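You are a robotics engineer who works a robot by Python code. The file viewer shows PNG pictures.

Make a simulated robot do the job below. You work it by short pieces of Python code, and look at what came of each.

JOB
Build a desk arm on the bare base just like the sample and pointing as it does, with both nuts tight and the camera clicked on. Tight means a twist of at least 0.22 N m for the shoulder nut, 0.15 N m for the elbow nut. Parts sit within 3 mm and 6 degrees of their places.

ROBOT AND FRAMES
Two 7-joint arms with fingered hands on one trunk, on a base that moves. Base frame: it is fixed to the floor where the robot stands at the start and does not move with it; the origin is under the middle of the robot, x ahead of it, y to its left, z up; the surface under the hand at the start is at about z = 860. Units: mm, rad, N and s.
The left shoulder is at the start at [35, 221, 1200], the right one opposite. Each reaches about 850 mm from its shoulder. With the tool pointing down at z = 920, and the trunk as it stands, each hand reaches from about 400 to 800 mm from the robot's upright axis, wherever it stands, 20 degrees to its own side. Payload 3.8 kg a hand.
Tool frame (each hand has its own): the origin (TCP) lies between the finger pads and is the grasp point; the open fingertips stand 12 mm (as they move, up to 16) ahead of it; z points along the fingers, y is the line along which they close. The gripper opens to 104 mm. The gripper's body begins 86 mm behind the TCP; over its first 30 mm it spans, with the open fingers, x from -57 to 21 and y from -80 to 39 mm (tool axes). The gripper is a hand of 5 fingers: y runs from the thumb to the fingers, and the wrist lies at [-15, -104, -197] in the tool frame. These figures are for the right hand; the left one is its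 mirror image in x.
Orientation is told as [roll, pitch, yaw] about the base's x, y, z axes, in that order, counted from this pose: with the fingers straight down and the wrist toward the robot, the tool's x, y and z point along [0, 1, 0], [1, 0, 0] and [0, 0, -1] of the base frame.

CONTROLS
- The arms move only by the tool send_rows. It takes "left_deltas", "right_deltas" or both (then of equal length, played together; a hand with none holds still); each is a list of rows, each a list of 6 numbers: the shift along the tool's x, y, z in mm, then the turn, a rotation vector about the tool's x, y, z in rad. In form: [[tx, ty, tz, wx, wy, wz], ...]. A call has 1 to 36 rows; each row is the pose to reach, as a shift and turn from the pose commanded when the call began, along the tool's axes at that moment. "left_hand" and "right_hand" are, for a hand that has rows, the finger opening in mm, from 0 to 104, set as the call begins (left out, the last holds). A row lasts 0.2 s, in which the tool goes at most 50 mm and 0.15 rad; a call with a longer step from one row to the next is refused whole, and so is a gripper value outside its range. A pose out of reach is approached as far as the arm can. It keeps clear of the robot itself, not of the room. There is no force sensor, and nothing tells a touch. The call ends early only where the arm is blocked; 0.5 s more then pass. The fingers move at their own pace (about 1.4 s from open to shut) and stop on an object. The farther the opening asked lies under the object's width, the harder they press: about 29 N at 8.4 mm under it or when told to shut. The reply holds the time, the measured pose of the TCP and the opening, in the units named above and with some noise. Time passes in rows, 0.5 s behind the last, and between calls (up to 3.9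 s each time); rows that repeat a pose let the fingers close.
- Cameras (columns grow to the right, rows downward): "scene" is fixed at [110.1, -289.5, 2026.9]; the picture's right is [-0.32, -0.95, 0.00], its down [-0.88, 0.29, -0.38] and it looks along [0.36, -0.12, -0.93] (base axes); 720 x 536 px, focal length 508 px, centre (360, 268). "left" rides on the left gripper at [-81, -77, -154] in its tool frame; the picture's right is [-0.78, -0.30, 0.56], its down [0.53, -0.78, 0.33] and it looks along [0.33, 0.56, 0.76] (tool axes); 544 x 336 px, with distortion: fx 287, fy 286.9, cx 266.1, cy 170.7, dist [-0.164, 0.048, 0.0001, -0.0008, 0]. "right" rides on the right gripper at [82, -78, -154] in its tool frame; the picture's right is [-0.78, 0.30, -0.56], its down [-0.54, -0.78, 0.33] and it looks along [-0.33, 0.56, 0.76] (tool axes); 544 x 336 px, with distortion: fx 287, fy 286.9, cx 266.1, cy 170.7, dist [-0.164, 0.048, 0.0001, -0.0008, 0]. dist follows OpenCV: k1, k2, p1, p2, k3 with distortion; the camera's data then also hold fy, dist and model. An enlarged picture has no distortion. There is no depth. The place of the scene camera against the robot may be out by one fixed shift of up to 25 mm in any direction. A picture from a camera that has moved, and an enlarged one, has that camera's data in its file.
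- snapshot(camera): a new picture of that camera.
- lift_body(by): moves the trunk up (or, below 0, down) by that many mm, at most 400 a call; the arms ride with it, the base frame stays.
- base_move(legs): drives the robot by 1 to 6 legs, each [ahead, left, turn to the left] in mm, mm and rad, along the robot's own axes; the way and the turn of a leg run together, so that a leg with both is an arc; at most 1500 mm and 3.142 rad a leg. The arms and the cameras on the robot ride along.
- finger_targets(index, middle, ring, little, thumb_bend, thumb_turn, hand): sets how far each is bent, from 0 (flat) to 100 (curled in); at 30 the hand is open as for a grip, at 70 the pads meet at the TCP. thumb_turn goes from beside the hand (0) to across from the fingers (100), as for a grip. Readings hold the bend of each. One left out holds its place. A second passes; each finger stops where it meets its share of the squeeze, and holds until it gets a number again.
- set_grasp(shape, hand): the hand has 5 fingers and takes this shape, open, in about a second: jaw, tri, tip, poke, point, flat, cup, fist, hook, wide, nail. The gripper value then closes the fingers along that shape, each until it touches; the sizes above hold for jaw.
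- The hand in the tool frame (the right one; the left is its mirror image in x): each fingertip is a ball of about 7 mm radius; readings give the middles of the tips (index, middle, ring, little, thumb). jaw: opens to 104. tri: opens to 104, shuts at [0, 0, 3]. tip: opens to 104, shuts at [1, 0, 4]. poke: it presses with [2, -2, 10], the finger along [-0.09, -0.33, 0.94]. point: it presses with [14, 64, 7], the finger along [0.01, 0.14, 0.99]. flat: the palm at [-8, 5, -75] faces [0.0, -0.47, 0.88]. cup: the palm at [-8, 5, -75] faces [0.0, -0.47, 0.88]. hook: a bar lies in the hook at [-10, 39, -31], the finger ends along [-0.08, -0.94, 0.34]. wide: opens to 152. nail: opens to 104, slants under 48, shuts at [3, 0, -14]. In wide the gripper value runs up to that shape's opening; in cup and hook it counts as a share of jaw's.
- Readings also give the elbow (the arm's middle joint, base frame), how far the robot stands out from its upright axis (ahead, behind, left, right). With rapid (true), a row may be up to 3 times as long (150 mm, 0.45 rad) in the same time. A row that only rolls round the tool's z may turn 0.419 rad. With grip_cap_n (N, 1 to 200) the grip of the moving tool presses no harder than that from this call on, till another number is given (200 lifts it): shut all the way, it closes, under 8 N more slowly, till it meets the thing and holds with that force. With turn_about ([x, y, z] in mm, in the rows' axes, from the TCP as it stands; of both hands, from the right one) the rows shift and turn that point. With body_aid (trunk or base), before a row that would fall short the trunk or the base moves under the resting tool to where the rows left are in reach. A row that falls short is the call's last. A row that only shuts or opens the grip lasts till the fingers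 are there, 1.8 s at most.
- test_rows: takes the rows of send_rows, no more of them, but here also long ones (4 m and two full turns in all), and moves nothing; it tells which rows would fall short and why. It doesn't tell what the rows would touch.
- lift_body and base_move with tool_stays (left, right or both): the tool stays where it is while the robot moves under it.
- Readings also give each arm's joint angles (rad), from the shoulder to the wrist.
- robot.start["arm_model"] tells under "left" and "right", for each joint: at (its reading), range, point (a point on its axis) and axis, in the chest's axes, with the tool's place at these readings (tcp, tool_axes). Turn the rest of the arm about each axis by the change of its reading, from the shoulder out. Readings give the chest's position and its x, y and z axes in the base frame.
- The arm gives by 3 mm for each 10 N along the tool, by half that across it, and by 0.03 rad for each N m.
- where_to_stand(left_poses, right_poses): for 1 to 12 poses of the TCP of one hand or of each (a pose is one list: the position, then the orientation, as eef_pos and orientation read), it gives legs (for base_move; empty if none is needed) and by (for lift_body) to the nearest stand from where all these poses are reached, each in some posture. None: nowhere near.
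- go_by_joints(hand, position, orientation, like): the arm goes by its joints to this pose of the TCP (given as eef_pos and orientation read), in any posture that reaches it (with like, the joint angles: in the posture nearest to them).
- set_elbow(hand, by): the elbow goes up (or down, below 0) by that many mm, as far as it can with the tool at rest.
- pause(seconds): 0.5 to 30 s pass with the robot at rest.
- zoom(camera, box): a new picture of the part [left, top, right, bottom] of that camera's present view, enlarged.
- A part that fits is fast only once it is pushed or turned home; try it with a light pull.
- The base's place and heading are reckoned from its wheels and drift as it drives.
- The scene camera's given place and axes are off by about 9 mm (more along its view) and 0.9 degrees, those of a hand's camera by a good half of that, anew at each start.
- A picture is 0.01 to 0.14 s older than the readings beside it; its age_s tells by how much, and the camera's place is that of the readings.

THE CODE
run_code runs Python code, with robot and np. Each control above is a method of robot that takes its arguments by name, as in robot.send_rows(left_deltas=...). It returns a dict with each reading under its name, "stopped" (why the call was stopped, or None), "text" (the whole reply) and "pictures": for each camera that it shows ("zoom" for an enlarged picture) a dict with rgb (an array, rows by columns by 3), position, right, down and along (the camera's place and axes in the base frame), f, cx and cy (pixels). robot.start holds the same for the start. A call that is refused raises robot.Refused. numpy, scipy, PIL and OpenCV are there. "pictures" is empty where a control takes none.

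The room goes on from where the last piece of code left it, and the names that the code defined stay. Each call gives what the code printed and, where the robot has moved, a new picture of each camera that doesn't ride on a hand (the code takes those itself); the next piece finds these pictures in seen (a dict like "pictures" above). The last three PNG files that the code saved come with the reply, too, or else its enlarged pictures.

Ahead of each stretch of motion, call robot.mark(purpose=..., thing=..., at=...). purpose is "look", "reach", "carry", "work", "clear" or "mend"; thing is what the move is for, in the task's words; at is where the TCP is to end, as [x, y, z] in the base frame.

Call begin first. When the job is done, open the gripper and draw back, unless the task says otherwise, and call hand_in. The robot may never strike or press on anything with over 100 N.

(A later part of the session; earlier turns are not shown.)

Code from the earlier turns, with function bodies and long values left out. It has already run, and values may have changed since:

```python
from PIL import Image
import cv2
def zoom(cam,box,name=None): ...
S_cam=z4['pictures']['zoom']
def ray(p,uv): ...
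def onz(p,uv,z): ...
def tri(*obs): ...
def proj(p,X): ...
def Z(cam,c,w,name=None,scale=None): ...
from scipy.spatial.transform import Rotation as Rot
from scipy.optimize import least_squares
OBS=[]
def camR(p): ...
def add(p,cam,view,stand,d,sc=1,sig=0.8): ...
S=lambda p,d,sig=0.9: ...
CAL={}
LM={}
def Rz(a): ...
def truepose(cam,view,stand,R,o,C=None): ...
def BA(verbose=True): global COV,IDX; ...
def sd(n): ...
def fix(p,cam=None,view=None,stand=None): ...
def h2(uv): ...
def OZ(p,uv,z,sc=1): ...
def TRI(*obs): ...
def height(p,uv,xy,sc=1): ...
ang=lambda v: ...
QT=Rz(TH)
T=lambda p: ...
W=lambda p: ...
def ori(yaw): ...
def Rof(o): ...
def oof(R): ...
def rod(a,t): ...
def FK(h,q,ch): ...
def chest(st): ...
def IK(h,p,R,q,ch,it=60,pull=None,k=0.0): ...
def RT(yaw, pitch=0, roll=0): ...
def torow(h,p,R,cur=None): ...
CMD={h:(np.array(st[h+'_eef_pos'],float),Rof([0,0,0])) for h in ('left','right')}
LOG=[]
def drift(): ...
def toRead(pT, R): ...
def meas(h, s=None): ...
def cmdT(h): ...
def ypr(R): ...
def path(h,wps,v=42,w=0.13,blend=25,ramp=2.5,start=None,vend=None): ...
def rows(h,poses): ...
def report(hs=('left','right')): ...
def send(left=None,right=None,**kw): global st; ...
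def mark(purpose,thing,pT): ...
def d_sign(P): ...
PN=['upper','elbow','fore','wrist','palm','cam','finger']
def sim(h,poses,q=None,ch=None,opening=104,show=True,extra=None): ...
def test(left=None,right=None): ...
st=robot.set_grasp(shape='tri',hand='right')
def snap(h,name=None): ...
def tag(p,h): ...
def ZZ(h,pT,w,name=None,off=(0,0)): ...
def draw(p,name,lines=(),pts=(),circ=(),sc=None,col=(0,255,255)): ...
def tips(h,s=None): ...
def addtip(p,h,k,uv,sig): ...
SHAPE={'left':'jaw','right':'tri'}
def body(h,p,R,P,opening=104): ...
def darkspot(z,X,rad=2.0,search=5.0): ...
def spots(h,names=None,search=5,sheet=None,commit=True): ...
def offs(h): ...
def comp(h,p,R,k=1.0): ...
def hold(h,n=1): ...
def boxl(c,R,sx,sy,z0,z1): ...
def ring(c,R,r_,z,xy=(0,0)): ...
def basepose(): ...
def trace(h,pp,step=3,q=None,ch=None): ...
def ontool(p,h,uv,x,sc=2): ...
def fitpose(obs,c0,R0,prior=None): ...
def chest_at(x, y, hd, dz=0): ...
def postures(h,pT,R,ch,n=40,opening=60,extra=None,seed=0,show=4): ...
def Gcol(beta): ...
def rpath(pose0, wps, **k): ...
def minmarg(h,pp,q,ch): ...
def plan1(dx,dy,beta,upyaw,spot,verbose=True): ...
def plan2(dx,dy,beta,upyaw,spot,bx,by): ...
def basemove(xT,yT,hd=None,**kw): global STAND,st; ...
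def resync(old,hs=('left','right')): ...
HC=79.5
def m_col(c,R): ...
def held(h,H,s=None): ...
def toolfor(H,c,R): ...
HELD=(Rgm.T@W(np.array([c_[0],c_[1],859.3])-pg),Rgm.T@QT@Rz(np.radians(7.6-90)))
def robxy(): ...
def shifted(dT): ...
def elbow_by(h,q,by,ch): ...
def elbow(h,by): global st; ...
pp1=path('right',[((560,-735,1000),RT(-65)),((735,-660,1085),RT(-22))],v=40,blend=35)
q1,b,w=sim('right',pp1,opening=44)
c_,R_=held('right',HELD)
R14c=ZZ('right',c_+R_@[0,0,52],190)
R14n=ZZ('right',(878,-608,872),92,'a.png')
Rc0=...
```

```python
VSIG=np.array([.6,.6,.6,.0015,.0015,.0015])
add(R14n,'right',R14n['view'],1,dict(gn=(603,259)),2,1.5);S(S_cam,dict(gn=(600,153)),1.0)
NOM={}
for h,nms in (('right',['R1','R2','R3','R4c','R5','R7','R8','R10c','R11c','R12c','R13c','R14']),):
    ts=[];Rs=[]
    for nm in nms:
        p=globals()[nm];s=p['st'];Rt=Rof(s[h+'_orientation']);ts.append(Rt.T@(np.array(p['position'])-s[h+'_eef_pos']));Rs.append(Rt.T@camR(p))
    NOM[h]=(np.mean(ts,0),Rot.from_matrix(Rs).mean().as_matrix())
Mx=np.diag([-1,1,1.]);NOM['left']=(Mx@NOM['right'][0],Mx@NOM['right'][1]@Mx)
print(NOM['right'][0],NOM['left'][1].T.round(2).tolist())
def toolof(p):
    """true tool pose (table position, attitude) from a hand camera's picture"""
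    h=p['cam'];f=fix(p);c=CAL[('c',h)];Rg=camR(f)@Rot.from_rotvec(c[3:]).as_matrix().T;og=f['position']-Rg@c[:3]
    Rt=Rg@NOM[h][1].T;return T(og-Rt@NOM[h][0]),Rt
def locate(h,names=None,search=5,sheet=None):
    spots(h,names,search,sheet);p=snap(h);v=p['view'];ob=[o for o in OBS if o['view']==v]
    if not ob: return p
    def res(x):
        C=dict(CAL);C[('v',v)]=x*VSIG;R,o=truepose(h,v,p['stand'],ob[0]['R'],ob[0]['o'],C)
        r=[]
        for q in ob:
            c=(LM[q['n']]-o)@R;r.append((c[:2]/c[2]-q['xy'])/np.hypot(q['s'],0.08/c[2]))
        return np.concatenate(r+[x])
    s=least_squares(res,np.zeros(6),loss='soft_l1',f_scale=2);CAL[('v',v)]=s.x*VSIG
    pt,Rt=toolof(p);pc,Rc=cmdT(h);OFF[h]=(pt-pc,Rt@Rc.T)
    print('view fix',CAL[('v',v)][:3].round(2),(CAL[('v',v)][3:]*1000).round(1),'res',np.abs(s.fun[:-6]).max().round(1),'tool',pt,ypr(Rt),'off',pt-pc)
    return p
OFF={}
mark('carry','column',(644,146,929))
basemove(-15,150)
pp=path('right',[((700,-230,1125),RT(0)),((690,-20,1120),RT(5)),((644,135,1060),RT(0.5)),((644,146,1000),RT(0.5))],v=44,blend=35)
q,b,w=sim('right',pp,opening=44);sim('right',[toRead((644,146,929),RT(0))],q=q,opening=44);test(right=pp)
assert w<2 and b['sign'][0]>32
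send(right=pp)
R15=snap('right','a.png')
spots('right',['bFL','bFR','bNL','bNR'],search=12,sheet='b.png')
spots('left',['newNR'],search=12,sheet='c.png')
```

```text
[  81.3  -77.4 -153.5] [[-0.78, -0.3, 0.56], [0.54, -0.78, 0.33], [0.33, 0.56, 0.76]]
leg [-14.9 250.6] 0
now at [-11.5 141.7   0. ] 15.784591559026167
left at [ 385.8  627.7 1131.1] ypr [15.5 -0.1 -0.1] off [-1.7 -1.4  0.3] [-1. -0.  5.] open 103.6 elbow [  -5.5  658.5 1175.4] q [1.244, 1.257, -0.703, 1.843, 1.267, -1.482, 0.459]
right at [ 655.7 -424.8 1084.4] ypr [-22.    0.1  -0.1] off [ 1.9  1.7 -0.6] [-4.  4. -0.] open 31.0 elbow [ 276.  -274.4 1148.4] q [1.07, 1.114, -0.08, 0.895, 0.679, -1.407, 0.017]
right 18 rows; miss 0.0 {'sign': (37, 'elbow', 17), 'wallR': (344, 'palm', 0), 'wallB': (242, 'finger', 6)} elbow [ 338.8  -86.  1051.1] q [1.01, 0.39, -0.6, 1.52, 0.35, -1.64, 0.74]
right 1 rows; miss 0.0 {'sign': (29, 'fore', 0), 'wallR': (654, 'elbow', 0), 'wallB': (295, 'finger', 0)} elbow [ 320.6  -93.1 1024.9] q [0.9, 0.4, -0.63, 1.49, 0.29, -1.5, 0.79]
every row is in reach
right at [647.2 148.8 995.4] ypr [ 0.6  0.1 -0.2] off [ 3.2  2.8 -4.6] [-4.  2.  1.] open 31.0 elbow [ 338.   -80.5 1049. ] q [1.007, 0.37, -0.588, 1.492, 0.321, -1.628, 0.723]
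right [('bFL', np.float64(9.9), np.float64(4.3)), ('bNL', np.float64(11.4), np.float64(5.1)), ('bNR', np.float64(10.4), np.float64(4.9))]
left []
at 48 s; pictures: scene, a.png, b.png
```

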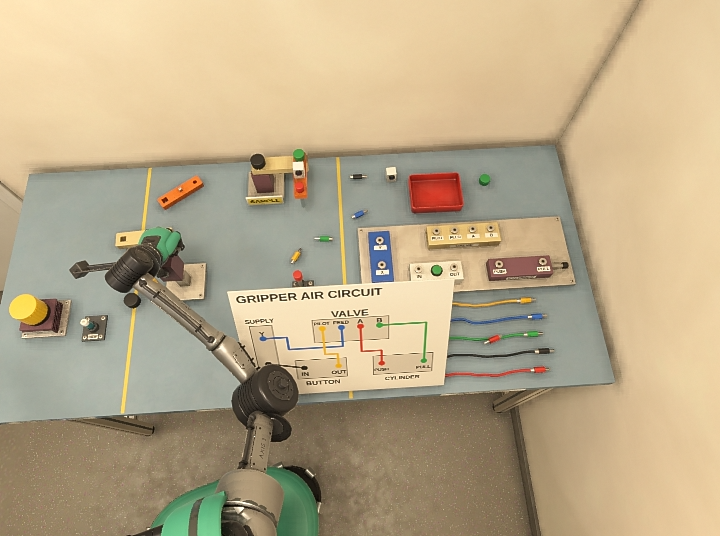

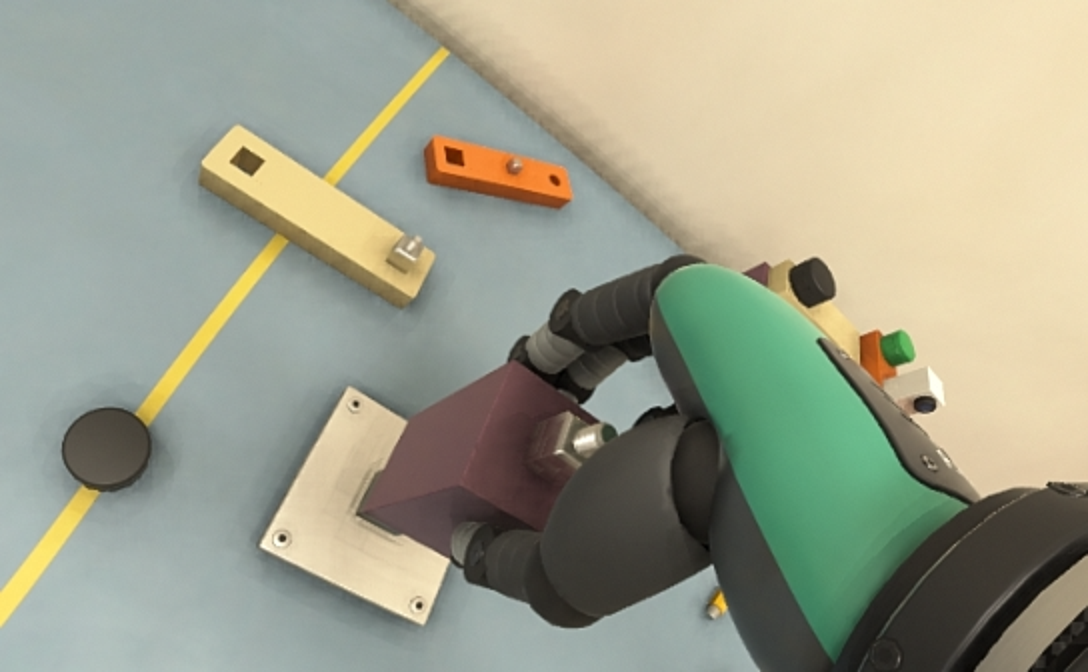

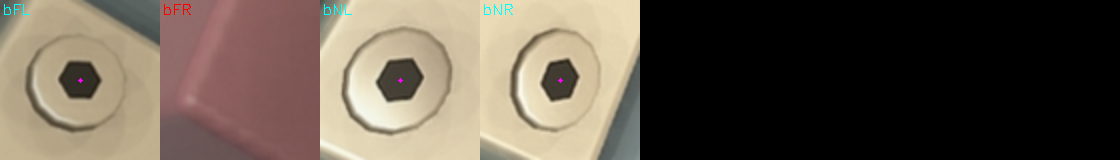

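```python
from scipy.ndimage import map_coordinates
def box_edges(sx,sy,z0,z1,b=0.3,skip=0.08,crease=False):
    return dict(t='box',lo=np.array([sx[0],sy[0],z0],float),hi=np.array([sx[1],sy[1],z1],float),b=b,skip=skip,crease=crease)
def samples(model,eye):
    """points and tangents of the edges seen from eye (part frame)"""
    P=[];D=[]
    def seg(a,b,n,sk=.08):
        for t in np.linspace(sk,1-sk,n): P.append(a+(b-a)*t);D.append((b-a)/np.linalg.norm(b-a))
    for m in model:
        if m['t']=='box':
            lo,hi=m['lo'],m['hi']
            for k in range(3):
                i,j=[x for x in range(3) if x!=k]
                for si in (0,1):
                    for sj in (0,1):
                        vi=eye[i]>hi[i] if si else eye[i]<lo[i];vj=eye[j]>hi[j] if sj else eye[j]<lo[j]
                        if not(vi or vj) or (vi and vj and not m['crease']): continue
                        a=np.zeros(3);a[i]=hi[i]-m['b'] if si else lo[i]+m['b'];a[j]=hi[j]-m['b'] if sj else lo[j]+m['b'];b=a.copy();a[k]=lo[k];b[k]=hi[k]
                        seg(a,b,int(np.clip((hi[k]-lo[k])/2.5,5,24)),max(m['skip'],m.get('cr',0)/(hi[k]-lo[k]) if k<2 else 0))
        elif m['t']=='poly':
            v=np.array(m['v'],float)
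            for i in range(len(v)): seg(v[i],v[(i+1)%len(v)],m.get('n',8),.12)
        elif m['t']=='seg': seg(np.array(m['a'],float),np.array(m['b'],float),m.get('n',8),m.get('sk',.1))
        elif m['t']=='circ':   # part: 'all','far','near'
            e=eye[:2]-m['xy'];ph=np.arctan2(e[1],e[0])
            for t in np.linspace(0,2*np.pi,m.get('n',32),endpoint=False):
                c=np.cos(t-ph)
                if (m['part']=='far' and c>0.05) or (m['part']=='near' and c<0.3): continue
                P.append(np.array([m['xy'][0]+m['r']*np.cos(t),m['xy'][1]+m['r']*np.sin(t),m['z']]));D.append(np.array([-np.sin(t),np.cos(t),0]))
        elif m['t']=='side':
            e=eye[:2]-m['xy'];ph=np.arctan2(e[1],e[0]);al=np.arccos(min(1,m['r']/np.linalg.norm(e)))
            for s in (-1,1):
                xy=np.array(m['xy'])+m['r']*np.array([np.cos(ph+s*al),np.sin(ph+s*al)]);seg(np.array([*xy,m['z'][0]]),np.array([*xy,m['z'][1]]),m.get('n',8))
    return np.array(P),np.array(D)
def edgefit(pics,model,c,R,prior=(3,3,3,.05,.05,.05),ranges=(3,2,1.2,.7),inside=None,name=None,wts=None,thr=5,rp=None):
    c0=np.array(c,float);R0=R;x=np.zeros(6);un=lambda x:(c0+x[:3],Rot.from_rotvec(x[3:]).as_matrix()@R0);pr=np.array(prior,float)
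    Fs=[fix(p) for p in pics];Is=[cv2.GaussianBlur(p['rgb'].astype(np.float32),(0,0),0.8) for p in pics]
    for rg in ranges:
        c,R=un(x);M=[]
        for ip,(f,I) in enumerate(zip(Fs,Is)):
            eye=R.T@(T(f['position'])-c);P,D=samples(model,eye);Xw=(c+P@R.T)@QT.T;u=proj(f,Xw);t=proj(f,Xw+0.2*(D@R.T)@QT.T)-u;t/=np.linalg.norm(t,axis=1)[:,None];n=t[:,::-1]*[1,-1]
            k=f['f']/np.dot(W(c)-f['position'],f['along']);ss=np.arange(-rg*k-1,rg*k+1.01,0.25);keep=[];tg=[]
            for i in range(len(P)):
                if not(4<u[i,0]<I.shape[1]-4 and 4<u[i,1]<I.shape[0]-4): continue
                pr_=0
                for dt in (-1.5,0,1.5):
                    q=u[i]+ss[:,None]*n[i]+dt*t[i];pr_=pr_+np.stack([map_coordinates(I[:,:,ch],[q[:,1],q[:,0]],order=1,mode='nearest') for ch in range(3)],1)/3
                g=np.linalg.norm(np.gradient(pr_,axis=0),axis=1)*4;sc=g*np.exp(-0.5*(ss/(rg*k))**2);j=sc.argmax()
                if g[j]<thr or j<2 or j>len(ss)-3: continue
                while 1<j<len(ss)-2 and max(g[j-1],g[j+1])>g[j]: j+=1 if g[j+1]>g[j-1] else -1
                if inside is not None:
                    cs=[]
                    for sg_ in (-3,3):
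                        q=u[i]+(ss[j]+sg_)*n[i];cs.append(inside(I[int(np.clip(round(q[1]),0,I.shape[0]-1)),int(np.clip(round(q[0]),0,I.shape[1]-1))]))
                    if not any(cs): continue
                keep.append(i);tg.append(u[i]+ss[j]*n[i])
            if keep: M.append((f,P[keep],n[keep],np.array(tg),k*(1 if wts is None else 1/wts[ip]),ip))
        def res(x):
            c,R=un(x);r=[((proj(f,(c+P@R.T)@QT.T)-tg)*n).sum(1)/k/0.25 for f,P,n,tg,k,_ in M]
            return np.concatenate(r)
        for it in range(4):
            r0=res(x);w=1/np.sqrt(1+(r0/max(1,rg*1.2))**2)**2
            s=least_squares(lambda y:np.r_[res(y)*w,y/pr*2],x,x_scale=[1,1,1,.01,.01,.01]);x=s.x
    c,R=un(x);r0=res(x);ok=np.abs(r0)<2
    print('edgefit',[len(m[1]) for m in M],'inl',ok.sum(),'rms',round(np.sqrt((r0[ok]**2).mean())*.25,2),'sd',(np.sqrt(np.diag(np.linalg.pinv(s.jac.T@s.jac)))*2*[1,1,1,57,57,57]).round(2).tolist())
    print('  at',c.round(2).tolist(),'ypr',np.degrees(Rot.from_matrix(R).as_euler('xyz'))[::-1].round(2).tolist())
    if name:
        ims=[]
        for ip,(p,f) in enumerate(zip(pics,Fs)):
            sc=1 if p['cam']=='scene' else 1.6;im=cv2.resize(p['rgb'],None,fx=sc,fy=sc,interpolation=cv2.INTER_CUBIC)
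            P,D=samples(model,R.T@(T(f['position'])-c))
            for q in proj(f,(c+P@R.T)@QT.T): cv2.circle(im,tuple((((q+.5)*sc-.5)*16).round().astype(int).tolist()),20,(0,255,255),-1,cv2.LINE_AA,4)
            ims.append(np.pad(im,((0,max(0,538-im.shape[0])),(0,0),(0,0)))[:538])
        Image.fromarray(np.hstack(ims)).save(name)
    return c,R
purple=lambda c:c[0]>1.2*c[1] and c[2]>0.85*c[1]
M_COL=[box_edges((-22,22),(-22,22),0,HC),box_edges((-6.9,6.9),(-6.9,6.9),HC,HC+15.6,0.1)]
R15y=ZZ('right',(768,255,878),150,'a.png')
np.set_printoptions(precision=4);BA();np.set_printoptions(precision=1);B0,By=basepose();print(B0,By)
R15=snap('right');pt,Rt=toolof(R15);c_,R_=pt+T(Rt@HELD[0]),QT.T@Rt@HELD[1];print(pt,ypr(Rt),c_)
R15c=ZZ('right',c_+R_@[0,0,52],200);S15=ZZ('scene',c_+R_@[0,0,20],120)
cC,RC=edgefit([R15c,S15],M_COL,c_,R_,inside=purple,name='b.png')
```

```text
rms 0.44 bad []
('c', 'scene') [ 1.214   8.5025 21.8111  0.0076 -0.001   0.0067] +- [1.8311 2.2752 0.8139 0.002  0.0014 0.0008]
('c', 'left') [ 1.1014 -1.4323 -7.0296  0.0035  0.0088 -0.0077] +- [0.5935 0.6141 0.8583 0.0022 0.002  0.0013]
('c', 'right') [ 7.3963 -2.8591 -3.9904  0.0154 -0.0016 -0.0086] +- [0.4465 0.4503 0.6219 0.0014 0.0015 0.0012]
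('s', 1) [ 1.5234 -1.2698  0.0025] +- [0.6528 0.643  0.0008]
('s', 2) [-3.5265 -2.7256  0.0064] +- [0.9768 1.7339 0.0023]
[644.2 146.1 872.3] 0.4689499527391092
[643.5 148.3 995.3] [ 0.6  0.1 -0.2] [642.5 146.5 938.6]
edgefit [75, 55] inl 119 rms 0.11 sd [0.13, 0.1, 0.24, 0.2, 0.19, 0.34]
  at [640.67, 150.53, 938.76] ypr [-0.47, 0.04, 0.65]
at 48 s; pictures: a.png, b.png
```

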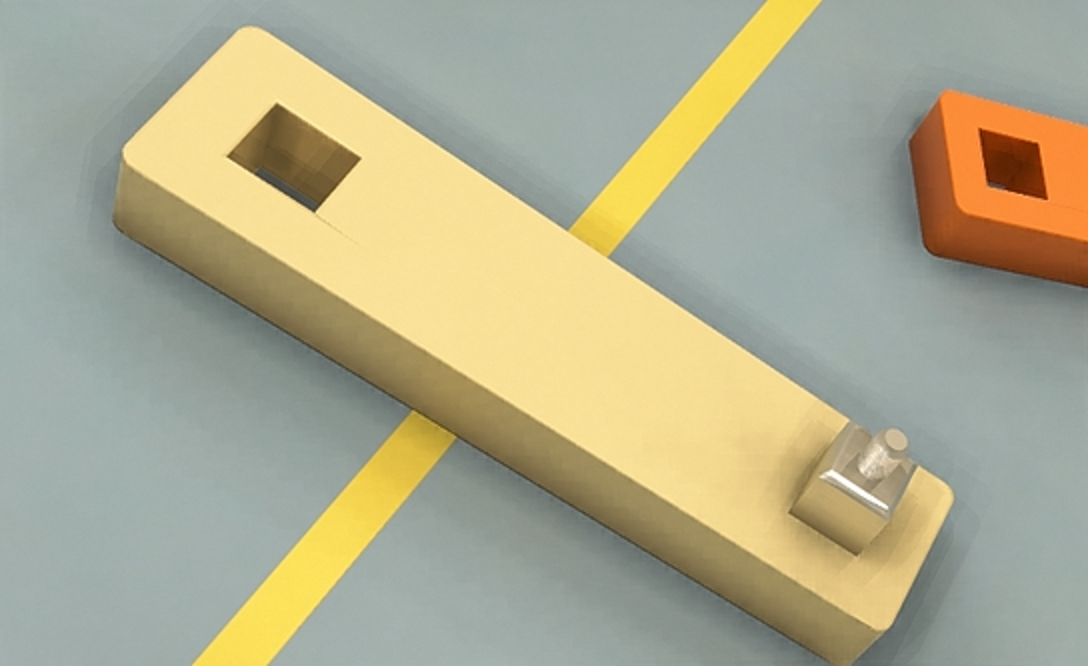

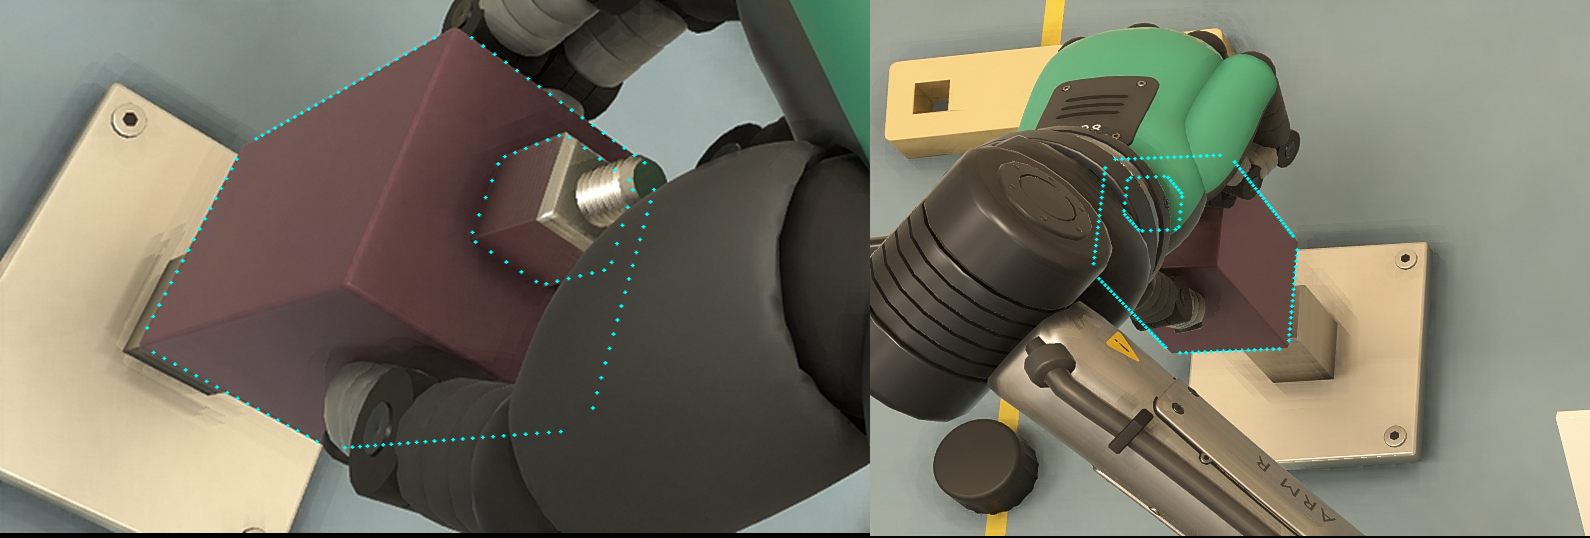

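```python
add(R15y,'right',R15y['view'],2,dict(yFL=(276,102),yFR=(362,158),yNR=(315,212),yNL=(227,156),yscrew=(896,440)),2)
BA(False);B0,By=basepose();print(B0,By,T(LM['sNL']),T(LM['sNR']))
cC,RC=edgefit([R15c,S15],M_COL,cC,RC,inside=purple,ranges=(1.5,1,.7))
def shift_to(h,c,R,c2,R2,k=1.0):
    """commanded tool pose that takes a held part from (c,R) to (c2,R2)"""
    pc,Rc=cmdT(h);D=Rot.from_rotvec(k*Rot.from_matrix(R2@R.T).as_rotvec()).as_matrix()
    return np.array(c2)+D@(pc-c),QT@D@QT.T@Rc
ZP=T(LM['sNL'])[2];print(ZP)
RB=Rz(np.radians(By))
tgt=shift_to('right',cC,RC,(B0[0],B0[1],ZP+39.5+6),RB)
send(right=path('right',[tgt],v=12,ramp=1.2))
R16=locate('right',['bFL','bNL','bNR','bFR'])
c_=np.array([B0[0],B0[1],ZP+45.5]);R16c=ZZ('right',c_+[0,0,52],200);S16=ZZ('scene',c_+[0,0,20],120)
cC,RC=edgefit([R16c,S16],M_COL,c_,RB,inside=purple,name='b.png')
```

```text
[644.2 146.1 872.3] 0.47028807593946453 [632.  157.8 871.6] [632.3 134.  871.6]
edgefit [76, 54] inl 125 rms 0.15 sd [0.13, 0.1, 0.23, 0.2, 0.17, 0.34]
  at [640.72, 150.61, 938.81] ypr [-0.45, -0.06, 0.72]
871.5851435307031
right at [647.4 144.4 975.1] ypr [ 1.7  0.2 -0.7] off [ 3.9  2.1 -3.2] [-1.  3.  2.] open 32.3 elbow [ 332.   -85.  1040.1] q [0.974, 0.382, -0.593, 1.485, 0.319, -1.583, 0.707]
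right [('bFL', np.float64(9.9), np.float64(0.6)), ('bNL', np.float64(11.6), np.float64(0.5)), ('bNR', np.float64(10.6), np.float64(0.5))]
view fix [ 0.1 -0.3  0.6] [-0.3 -0.2 -0.5] res 0.3 tool [645.6 144.2 974.9] [ 1.7  0.3 -0.6] off [ 2.1  1.9 -3.4]
edgefit [78, 54] inl 128 rms 0.15 sd [0.12, 0.09, 0.24, 0.2, 0.19, 0.34]
  at [642.7, 143.99, 918.79] ypr [-2.9, -0.37, -1.4]
at 49 s; pictures: scene, b.png
```

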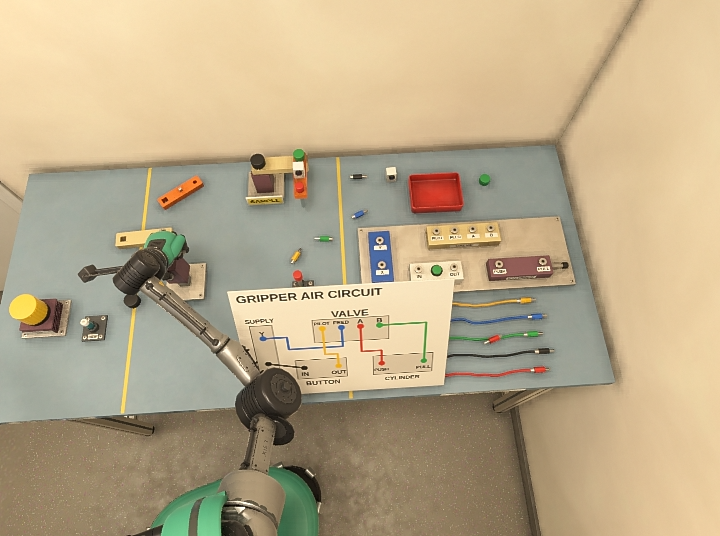

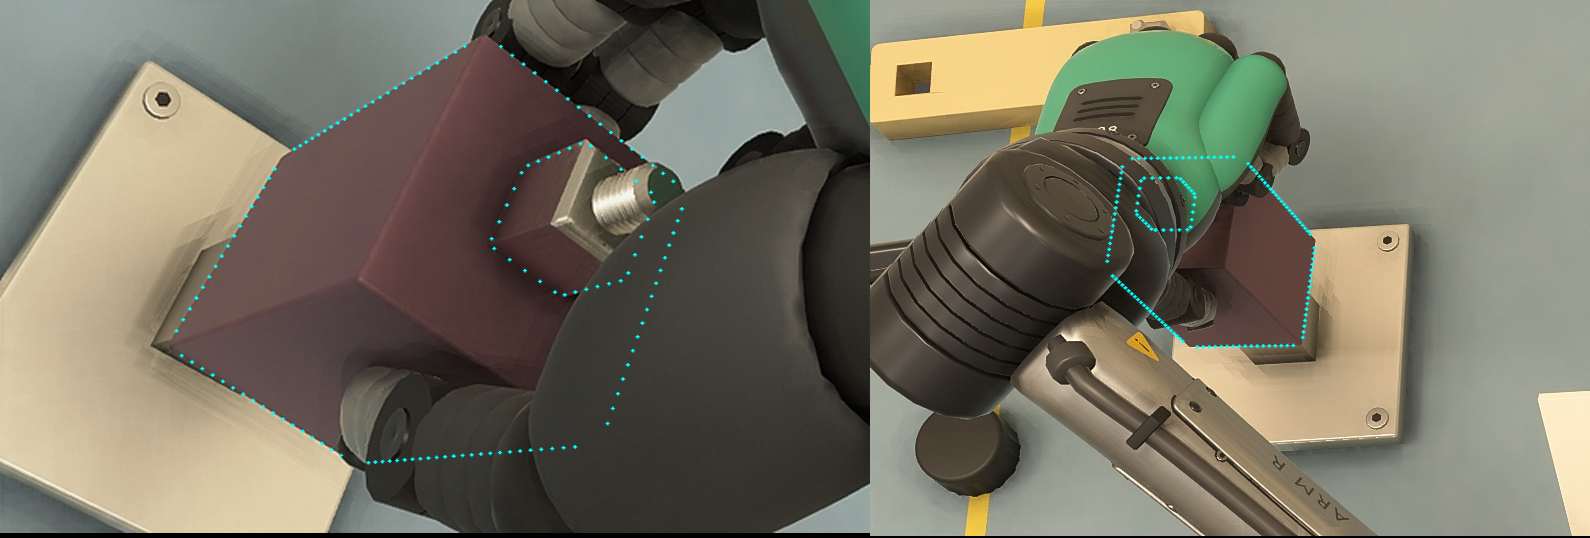

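```python
print(st['right_fingertips'],st['right_bend'])
t1=shift_to('right',cC,RC,(B0[0],B0[1],ZP+39.5+4),RB)
t2=(t1[0]-[0,0,12],t1[1])
pp=path('right',[t1],v=6,w=.04,ramp=1);pp+=path('right',[t2],start=pp[-1],v=4,ramp=1)
send(right=pp)
print(st['right_fingertips'],st['right_bend'])
R17=locate('right',['bFL','bNL','bNR','bFR'])
c_=np.array([B0[0],B0[1],ZP+31.5]);R17c=ZZ('right',c_+[0,0,52],200);S17=ZZ('scene',c_+[0,0,20],120)
cC,RC=edgefit([R17c,S17],M_COL,c_,RB,inside=purple,name='b.png')
```

```text
[[8.7, 22.9, 4.1], [-9.8, 22.4, 3.1], [-26.0, -4.0, -65.7], [-36.8, -6.1, -70.9], [2.6, -30.1, 3.5]] [58.0, 59.0, 100.0, 100.0, 55.0, 99.0]
right at [648.6 142.4 966.1] ypr [4.7 0.2 0.7] off [ 3.  -0.7  3.5] [ 1. -2. -5.] open 30.9 elbow [ 329.   -90.8 1038.1] q [0.956, 0.408, -0.592, 1.482, 0.374, -1.52, 0.672]
[[8.7, 23.1, 4.1], [-9.8, 22.4, 3.1], [-26.0, -4.0, -65.7], [-36.8, -6.1, -70.9], [-0.7, -29.4, 3.4]] [58.0, 59.0, 100.0, 100.0, 55.0, 100.0]
right [('bFL', np.float64(9.8), np.float64(0.2)), ('bNL', np.float64(11.6), np.float64(0.2)), ('bNR', np.float64(10.7), np.float64(0.3))]
view fix [-0.2 -0.1 -0.1] [ 0.1 -0.1 -0.9] res 0.4 tool [647.6 143.8 965.9] [4.7 0.2 0.7] off [2.1 0.8 3.4]
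edgefit [83, 46] inl 126 rms 0.12 sd [0.11, 0.1, 0.27, 0.2, 0.19, 0.36]
  at [643.89, 145.89, 910.09] ypr [3.04, 0.49, 2.35]
at 51 s; pictures: scene, b.png
```

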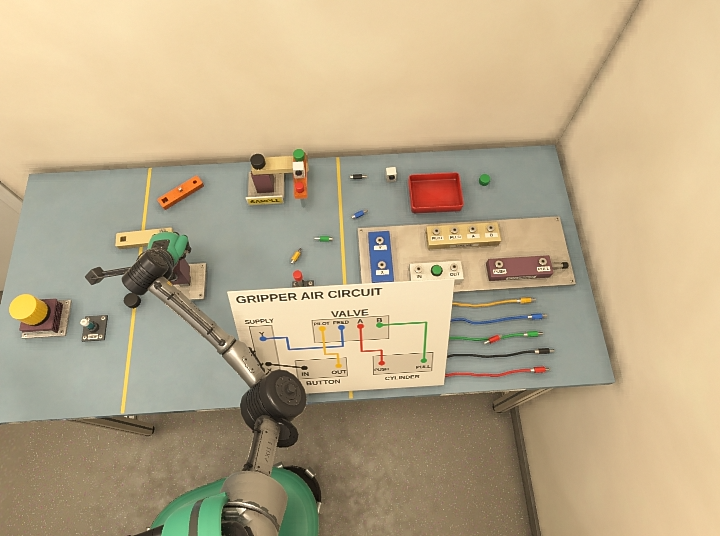

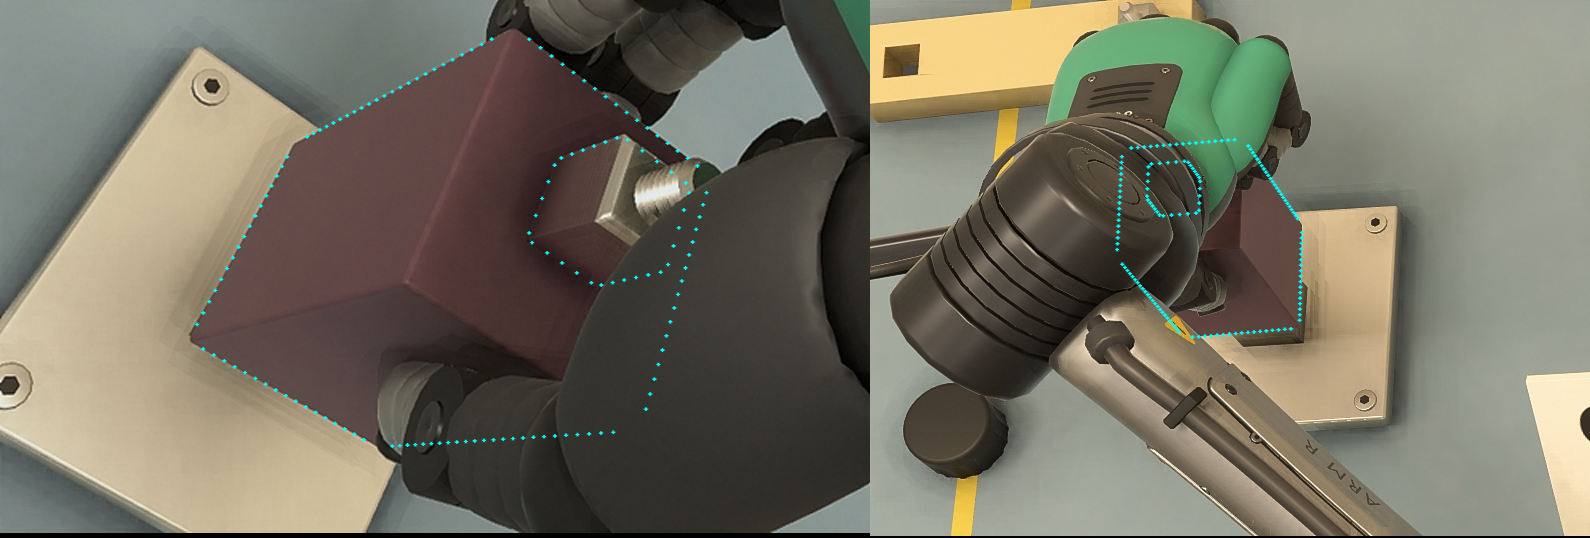

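```python
t1=shift_to('right',cC,RC,(B0[0],B0[1],cC[2]+5.5),RB)
t1=(t1[0]+[0,-1.0,0],t1[1])
pp=path('right',[t1],v=4,w=.03,ramp=1);pp+=path('right',[(t1[0]-[0,0,5],t1[1])],start=pp[-1],v=3,ramp=1)
send(right=pp)
print(st['right_fingertips'],st['right_bend'])
R18=locate('right',['bFL','bNL','bNR','bFR'])
pt,Rt=toolof(R18);c_=np.array([B0[0],B0[1],pt[2]-56]);R18c=ZZ('right',c_+[0,0,52],200);S18=ZZ('scene',c_+[0,0,20],120)
cC,RC=edgefit([R18c,S18],M_COL,c_,RB,inside=purple,name='b.png')
```

```text
right at [647.7 144.7 960.5] ypr [ 2.2  0.2 -1.5] off [ 2.4  0.3 -2.6] [ 2.  5. -4.] open 30.7 elbow [ 329.9  -87.6 1038.1] q [0.969, 0.386, -0.625, 1.464, 0.316, -1.553, 0.714]
[[8.7, 23.1, 4.1], [-10.5, 22.2, 3.8], [-26.0, -4.0, -65.7], [-36.8, -6.1, -70.9], [-0.7, -29.4, 3.4]] [58.0, 59.0, 100.0, 100.0, 55.0, 100.0]
right [('bFL', np.float64(9.8), np.float64(1.2)), ('bNL', np.float64(11.7), np.float64(1.0)), ('bNR', np.float64(10.5), np.float64(1.2))]
view fix [-0.6  0.3 -1. ] [ 0.5  0.3 -1.1] res 0.6 tool [647.3 146.2 960.5] [ 2.1  0.2 -1.6] off [ 2.1  1.8 -2.7]
edgefit [83, 52] inl 131 rms 0.12 sd [0.11, 0.1, 0.26, 0.2, 0.17, 0.31]
  at [644.07, 146.24, 903.84] ypr [1.02, 0.34, 0.25]
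at 53 s; pictures: scene, b.png
```

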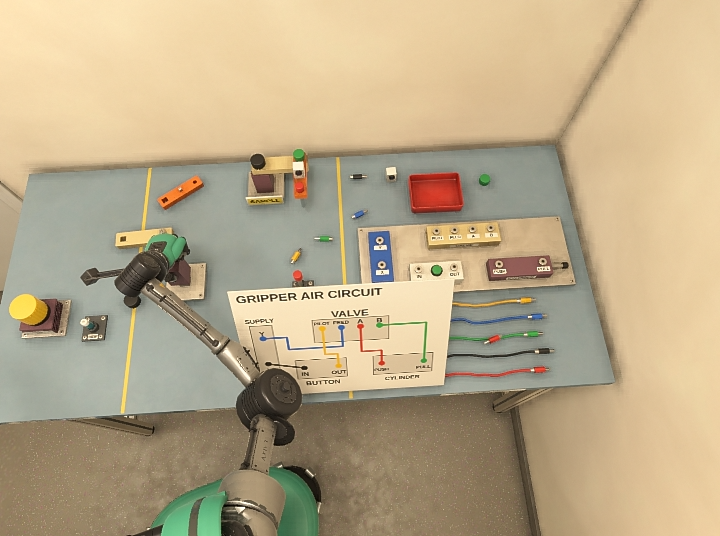

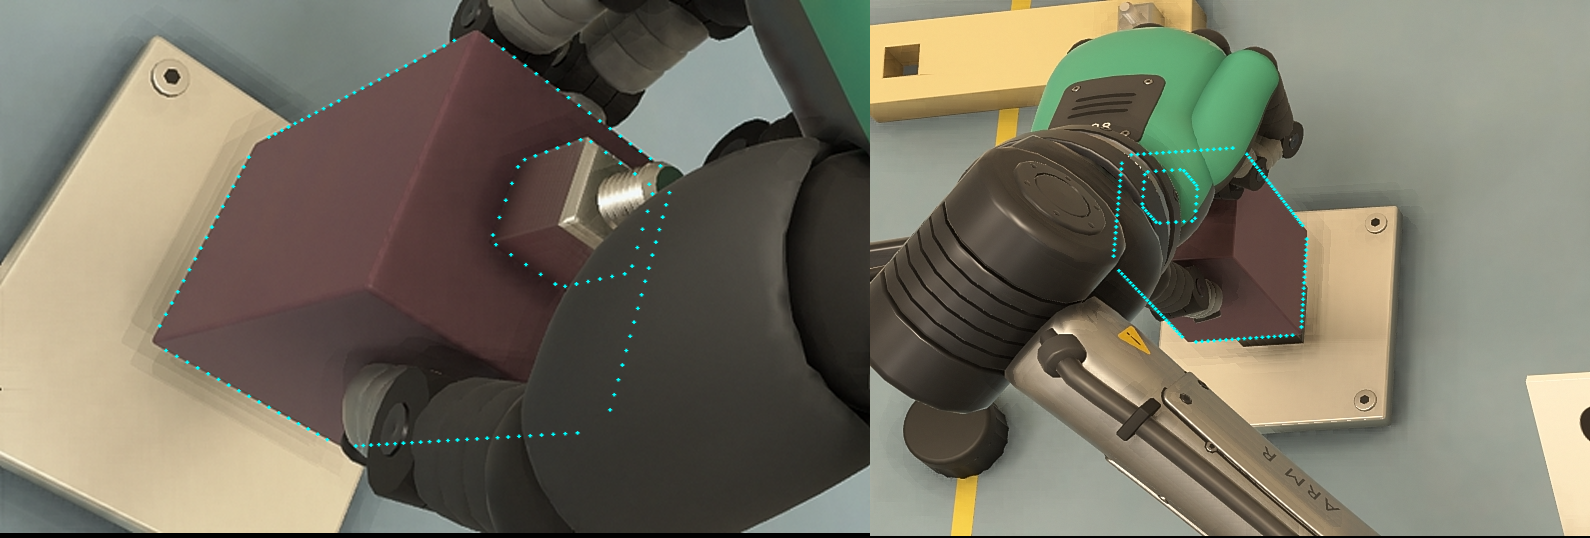

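```python
mark('work','column',(646,146,928))
t1=shift_to('right',cC,RC,(B0[0],B0[1],ZP-5.0),RB,k=0.7)
pp=path('right',[t1],v=7,ramp=1.5)+[]
pp+=[pp[-1]]
sim('right',pp,opening=44)
send(right=pp)
R19=locate('right',['bFL','bNL','bNR','bFR'])
pt,Rt=toolof(R19);c_=np.array([B0[0],B0[1],pt[2]-56]);R19c=ZZ('right',c_+[0,0,52],200);S19=ZZ('scene',c_+[0,0,20],120)
cC,RC=edgefit([R19c,S19],M_COL,c_,RB,inside=purple,name='b.png');print(ZP)
```

```text
right 8 rows; miss 0.0 {'sign': (29, 'fore', 6), 'wallR': (654, 'elbow', 6), 'wallB': (294, 'finger', 7)} elbow [ 319.6  -92.5 1026.1] q [0.91, 0.39, -0.64, 1.46, 0.28, -1.49, 0.74]
right at [647.7 144.7 927.3] ypr [ 2.  -0.3 -1.9] off [2.6 0.3 1.4] [-2.  0.  1.] open 30.7 elbow [ 321.9  -86.1 1028. ] q [0.916, 0.384, -0.641, 1.445, 0.281, -1.485, 0.733]
right [('bFL', np.float64(9.4), np.float64(0.4)), ('bNL', np.float64(11.5), np.float64(0.8)), ('bNR', np.float64(10.2), np.float64(0.9))]
view fix [ 0.7 -0.2 -0.7] [ 0.3 -0.7 -0.3] res 0.7 tool [647.2 146.6 926.9] [ 1.9 -0.2 -2.1] off [2.1 2.2 1. ]
edgefit [86, 21] inl 106 rms 0.11 sd [0.12, 0.12, 0.3, 0.19, 0.17, 0.33]
  at [644.11, 146.28, 870.6] ypr [1.04, 0.33, 0.03]
871.5851435307031
at 55 s; pictures: scene, b.png
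```

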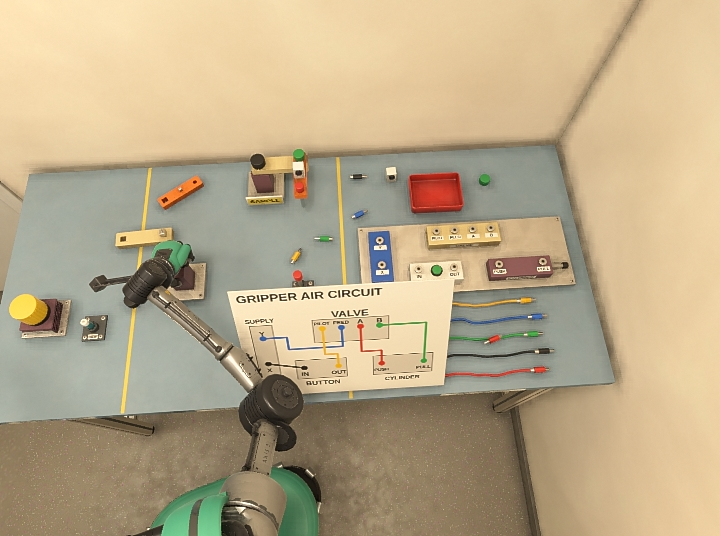

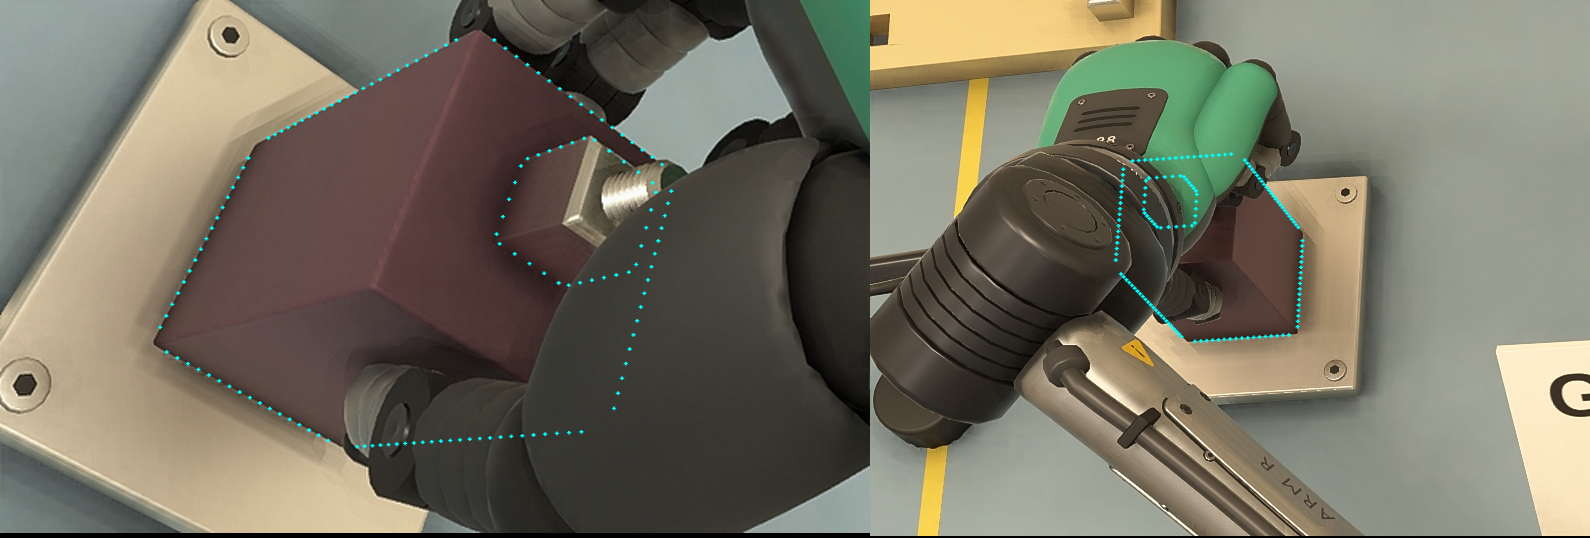

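```python
def best_post(h,pT,R,ch,n=14):
    o=postures(h,np.array(pT,float),R,ch,n=n,show=0);o=[x for x in o if x[3][5]<0 and x[3][1]<1.5]
    return (o[0][0],float(o[0][1]),o[0][2]) if o else None
SH0=dict(SHAPE)
jobs=[('left','ypick',(765,285,873),3.5),('left','yplace',(644,126,963),0),('left','bn0',(644,146,982),0),('left','bn-120',(644,146,982),-120),('left','opick',(879,196,873),34),('left','oplace',(624,46,981),-90),
('left','gn-30',(644,46,998),-30),('left','gn-150',(644,46,998),-150),('left','pen',(607,-130,958),-130),('left','penplace',(557,46,1000),-110),
('right','gpick',(878,-606,873),-12),('right','gplace',(644,46,1005),40),('right','cpick',(905,-366,886),0),('right','cplace',(600,46,1010),0)]
for stand in [(200,-215,0),(205,-260,0),(200,-230,-10)]:
    ch=chest_at(*stand);print(stand)
    for h,n,p,y in jobs: print('  ',n,best_post(h,p,RT(y),ch))
```

```text
(200, -215, 0)
   ypick (61, 0.8, [353.0, 194.0, 1005.0])
   yplace (53, 0.3, [254.0, 250.0, 1037.0])
   bn0 (70, 0.33, [254.0, 255.0, 1045.0])
   bn-120 None
   opick (61, 0.91, [456.0, 169.0, 1091.0])
   oplace (104, 0.69, [337.0, 282.0, 1179.0])
   gn-30 (21, 0.33, [293.0, 277.0, 1102.0])
   gn-150 None
   pen (51, 0.34, [456.0, 167.0, 1088.0])
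   penplace (45, 0.21, [324.0, 260.0, 1079.0])
   gpick (61, 0.95, [445.0, -618.0, 1100.0])
   gplace (-59, 0.21, [513.0, -351.0, 1144.0])
   cpick (-3, 0.76, [500.0, -514.0, 1093.0])
   cplace None
(205, -260, 0)
   ypick (61, 0.82, [363.0, 160.0, 1020.0])
   yplace (53, 0.37, [245.0, 195.0, 1023.0])
   bn0 (70, 0.4, [253.0, 192.0, 1019.0])
   bn-120 (170, 0.04, [382.0, 213.0, 1142.0])
   opick (61, 0.83, [456.0, 130.0, 1090.0])
   oplace (104, 0.56, [323.0, 238.0, 1146.0])
   gn-30 (21, 0.38, [284.0, 207.0, 1045.0])
   gn-150 None
   pen (44, 0.32, [440.0, 151.0, 1094.0])
   penplace (45, 0.36, [298.0, 246.0, 1153.0])
   gpick (61, 0.83, [447.0, -595.0, 1023.0])
   gplace (-32, 0.05, [505.0, -353.0, 1169.0])
   cpick (41, 0.54, [531.0, -537.0, 1190.0])
   cplace None
(200, -230, -10)
   ypick (61, 0.85, [348.0, 200.0, 1018.0])
   yplace (50, 0.22, [262.0, 185.0, 988.0])
   bn0 (47, 0.25, [274.0, 182.0, 985.0])
   bn-120 (170, 0.24, [381.0, 255.0, 1185.0])
   opick (61, 0.88, [456.0, 180.0, 1082.0])
   oplace (104, 0.27, [344.0, 225.0, 1051.0])
   gn-30 (21, 0.23, [305.0, 203.0, 1009.0])
   gn-150 None
   pen (51, 0.28, [461.0, 164.0, 1065.0])
   penplace (45, 0.23, [315.0, 252.0, 1093.0])
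   gpick (61, 0.62, [446.0, -582.0, 1107.0])
   gplace None
   cpick (-41, 0.34, [484.0, -459.0, 1132.0])
   cplace None
at 55 s; pictures: none, as the robot has not moved
```

```python
c0,hd0=robxy();print(c0,hd0)
rob2T=lambda v,c=None,hd=None:(c0 if c is None else np.array([*c[:2],0.]))+Rz(np.radians(hd0 if hd is None else hd))@np.array(v,float)
park=rob2T((470,-400,1205));print(park)
p0,R0_=cmdT('right')
pp=[(CMD['right'][0]+[0,0,2.5],CMD['right'][1])]*2
pp+=path('right',[(p0+[0,0,75],R0_),((665,90,1120),RT(5)),((640,-30,1200),RT(12)),(park,RT(hd0))],start=pp[-1],v=44,blend=25)
q,b,w=sim('right',pp,opening=70,extra={'col':(B0[:2],31,951),'scr':(B0[:2],8,978)});print(minmarg('right',pp,np.array(st['right_joint angles']),chest(st)));test(right=pp)
def basesweep(xT,yT,hd,qs,extra=None):
    c,h0=robxy();ch=chest(st);Q,t=drift()
    for h,q in qs.items():
        p,R,P,_=FK(h,q,ch);B=body(h,p,R,P,70);X=(B[:,:3]@Q.T+t)@QT;best={}
        for a_ in np.linspace(0,1,21):
            Y=(X-c)@Rz(np.radians(a_*(hd-h0))).T+c+a_*(np.array([xT,yT,0])-c)
            for n,d in (('sign',d_sign(Y)),('wallR',Y[:,1]+830),('wallB',990-Y[:,0]),('z',Y[:,2]-860)):
                d=d-B[:,3];j=d.argmin()
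                if n not in best or d[j]<best[n][0]: best[n]=(round(d[j]),PN[int(B[j,4])],round(a_,2))
        print(h,best,'tcp',((T(Q@p+t)-c)@Rz(np.radians(hd-h0)).T+[xT,yT,0]),'elbow',((T(Q@P[3]+t)-c)@Rz(np.radians(hd-h0)).T+[xT,yT,0]))
basesweep(190,-10,-5,{'right':q,'left':np.array(st['left_joint angles'])})
for stand in [(190,-10,-5),(180,40,-8)]:
    ch=chest_at(*stand);print(stand)
    for h,n,p,y in jobs[:6]+[('left','bn-160',(644,146,982),-160),('left','bn+20',(644,146,982),20),('left','bnpick',(603,268,873),0)]: print('  ',n,best_post(h,p,RT(y),ch))
```

```text
[-15.4 139.5   0. ] 16.07772732915991
[ 547.  -114.7 1205. ]
right 16 rows; miss 0.0 {'sign': (30, 'fore', 0), 'wallR': (497, 'elbow', 15), 'wallB': (267, 'finger', 7), 'col': (0, 'finger', 0), 'scr': (14, 'palm', 0)} elbow [ 296.3 -250.3 1126.4] q [1.04, 0.97, -0.03, 1.81, 1.05, -1.98, 0.23]
(0.03, 6)
every row is in reach
right {'sign': (70, 'finger', np.float64(0.05)), 'wallR': (266, 'elbow', np.float64(1.0)), 'wallB': (305, 'finger', np.float64(1.0)), 'z': (188, 'elbow', np.float64(0.0))} tcp [ 623.3 -449.4 1205. ] elbow [ 340.7 -485.8 1126.4]
left {'sign': (296, 'cam', np.float64(1.0)), 'wallR': (1002, 'upper', np.float64(1.0)), 'wallB': (191, 'finger', np.float64(1.0)), 'z': (237, 'elbow', np.float64(1.0))} tcp [ 734.7  300.6 1130.9] elbow [ 378.7  469.1 1174.8]
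(190, -10, -5)
   ypick (61, 0.75, [378.0, 457.0, 1118.0])
   yplace (53, 0.19, [412.0, 445.0, 1152.0])
   bn0 (70, 0.17, [397.0, 458.0, 1175.0])
   bn-120 (168, 0.32, [441.0, 406.0, 1106.0])
   opick (61, 0.59, [475.0, 253.0, 1021.0])
   oplace (104, 0.56, [439.0, 392.0, 1077.0])
   bn-160 None
   bn+20 (76, 0.2, [433.0, 431.0, 1233.0])
   bnpick (61, 0.15, [213.0, 442.0, 1027.0])
(180, 40, -8)
   ypick (61, 0.72, [383.0, 471.0, 1055.0])
   yplace (53, 0.24, [454.0, 459.0, 1161.0])
   bn0 (70, 0.2, [438.0, 473.0, 1157.0])
   bn-120 (170, 0.42, [462.0, 438.0, 1118.0])
   opick (61, 0.57, [482.0, 273.0, 1024.0])
   oplace (104, 0.57, [459.0, 397.0, 1054.0])
   bn-160 None
   bn+20 (76, 0.26, [468.0, 426.0, 1289.0])
   bnpick (61, 0.12, [265.0, 515.0, 1068.0])
at 55 s; pictures: scene
```

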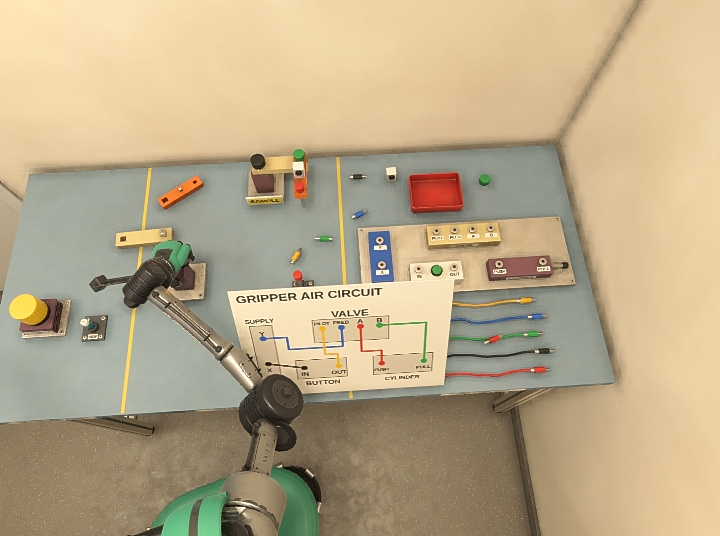

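```python
park=rob2T((460,-420,1200))
pp=[(CMD['right'][0]+[0,0,2.5],CMD['right'][1])]*2
pp+=path('right',[(p0+[0,0,75],R0_),((665,90,1120),RT(8)),((635,-35,1195),RT(22)),(park,RT(hd0+15))],start=pp[-1],v=44,blend=25)
q,b,w=sim('right',pp,opening=70);print(minmarg('right',pp,np.array(st['right_joint angles']),chest(st)));assert w<2 and b['sign'][0]>25
mark('clear','column',park)
send(right=pp,right_hand=70)
S20=ZZ('scene',(644,146,920),120)
M_COL2=[box_edges((-22,22),(-22,22),0,HC,crease=True),box_edges((-6.9,6.9),(-6.9,6.9),HC,HC+15.6,0.1)]
cC,RC=edgefit([S20],M_COL2,cC,RC,inside=purple,name='b.png',prior=(1,1,.3,.003,.003,.02),ranges=(1.5,1,.7))
basesweep(165,-30,-4,{'right':np.array(st['right_joint angles']),'left':np.array(st['left_joint angles'])})
```

```text
right 16 rows; miss 0.0 {'sign': (30, 'fore', 0), 'wallR': (489, 'elbow', 15), 'wallB': (267, 'finger', 7)} elbow [ 287.5 -258.5 1123. ] q [0.99, 1.0, 0.07, 1.72, 1.2, -1.95, -0.05]
(0.05, 6)
right at [ 548.6 -133.9 1198.8] ypr [31.   0.5 -0.1] off [ 5.7  2.8 -1.2] [-5.  6. -2.] open 70.5 elbow [ 259.4 -289.9 1157.5] q [1.03, 1.196, -0.14, 1.702, 1.388, -1.772, 0.0]
edgefit [182] inl 178 rms 0.17 sd [0.17, 0.19, 0.29, 0.12, 0.1, 0.2]
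  at [644.09, 146.27, 870.61] ypr [0.04, 0.22, -0.04]
right {'sign': (65, 'finger', np.float64(0.1)), 'wallR': (223, 'elbow', np.float64(1.0)), 'wallB': (328, 'finger', np.float64(1.0)), 'z': (219, 'elbow', np.float64(1.0))} tcp [ 600.2 -480.8 1199.5] elbow [ 277.6 -529.  1156.8]
left {'sign': (278, 'cam', np.float64(1.0)), 'wallR': (983, 'upper', np.float64(1.0)), 'wallB': (221, 'finger', np.float64(1.0)), 'z': (238, 'elbow', np.float64(1.0))} tcp [ 705.3  291.4 1132.2] elbow [ 346.3  452.9 1175.6]
at 59 s; pictures: scene, b.png
```

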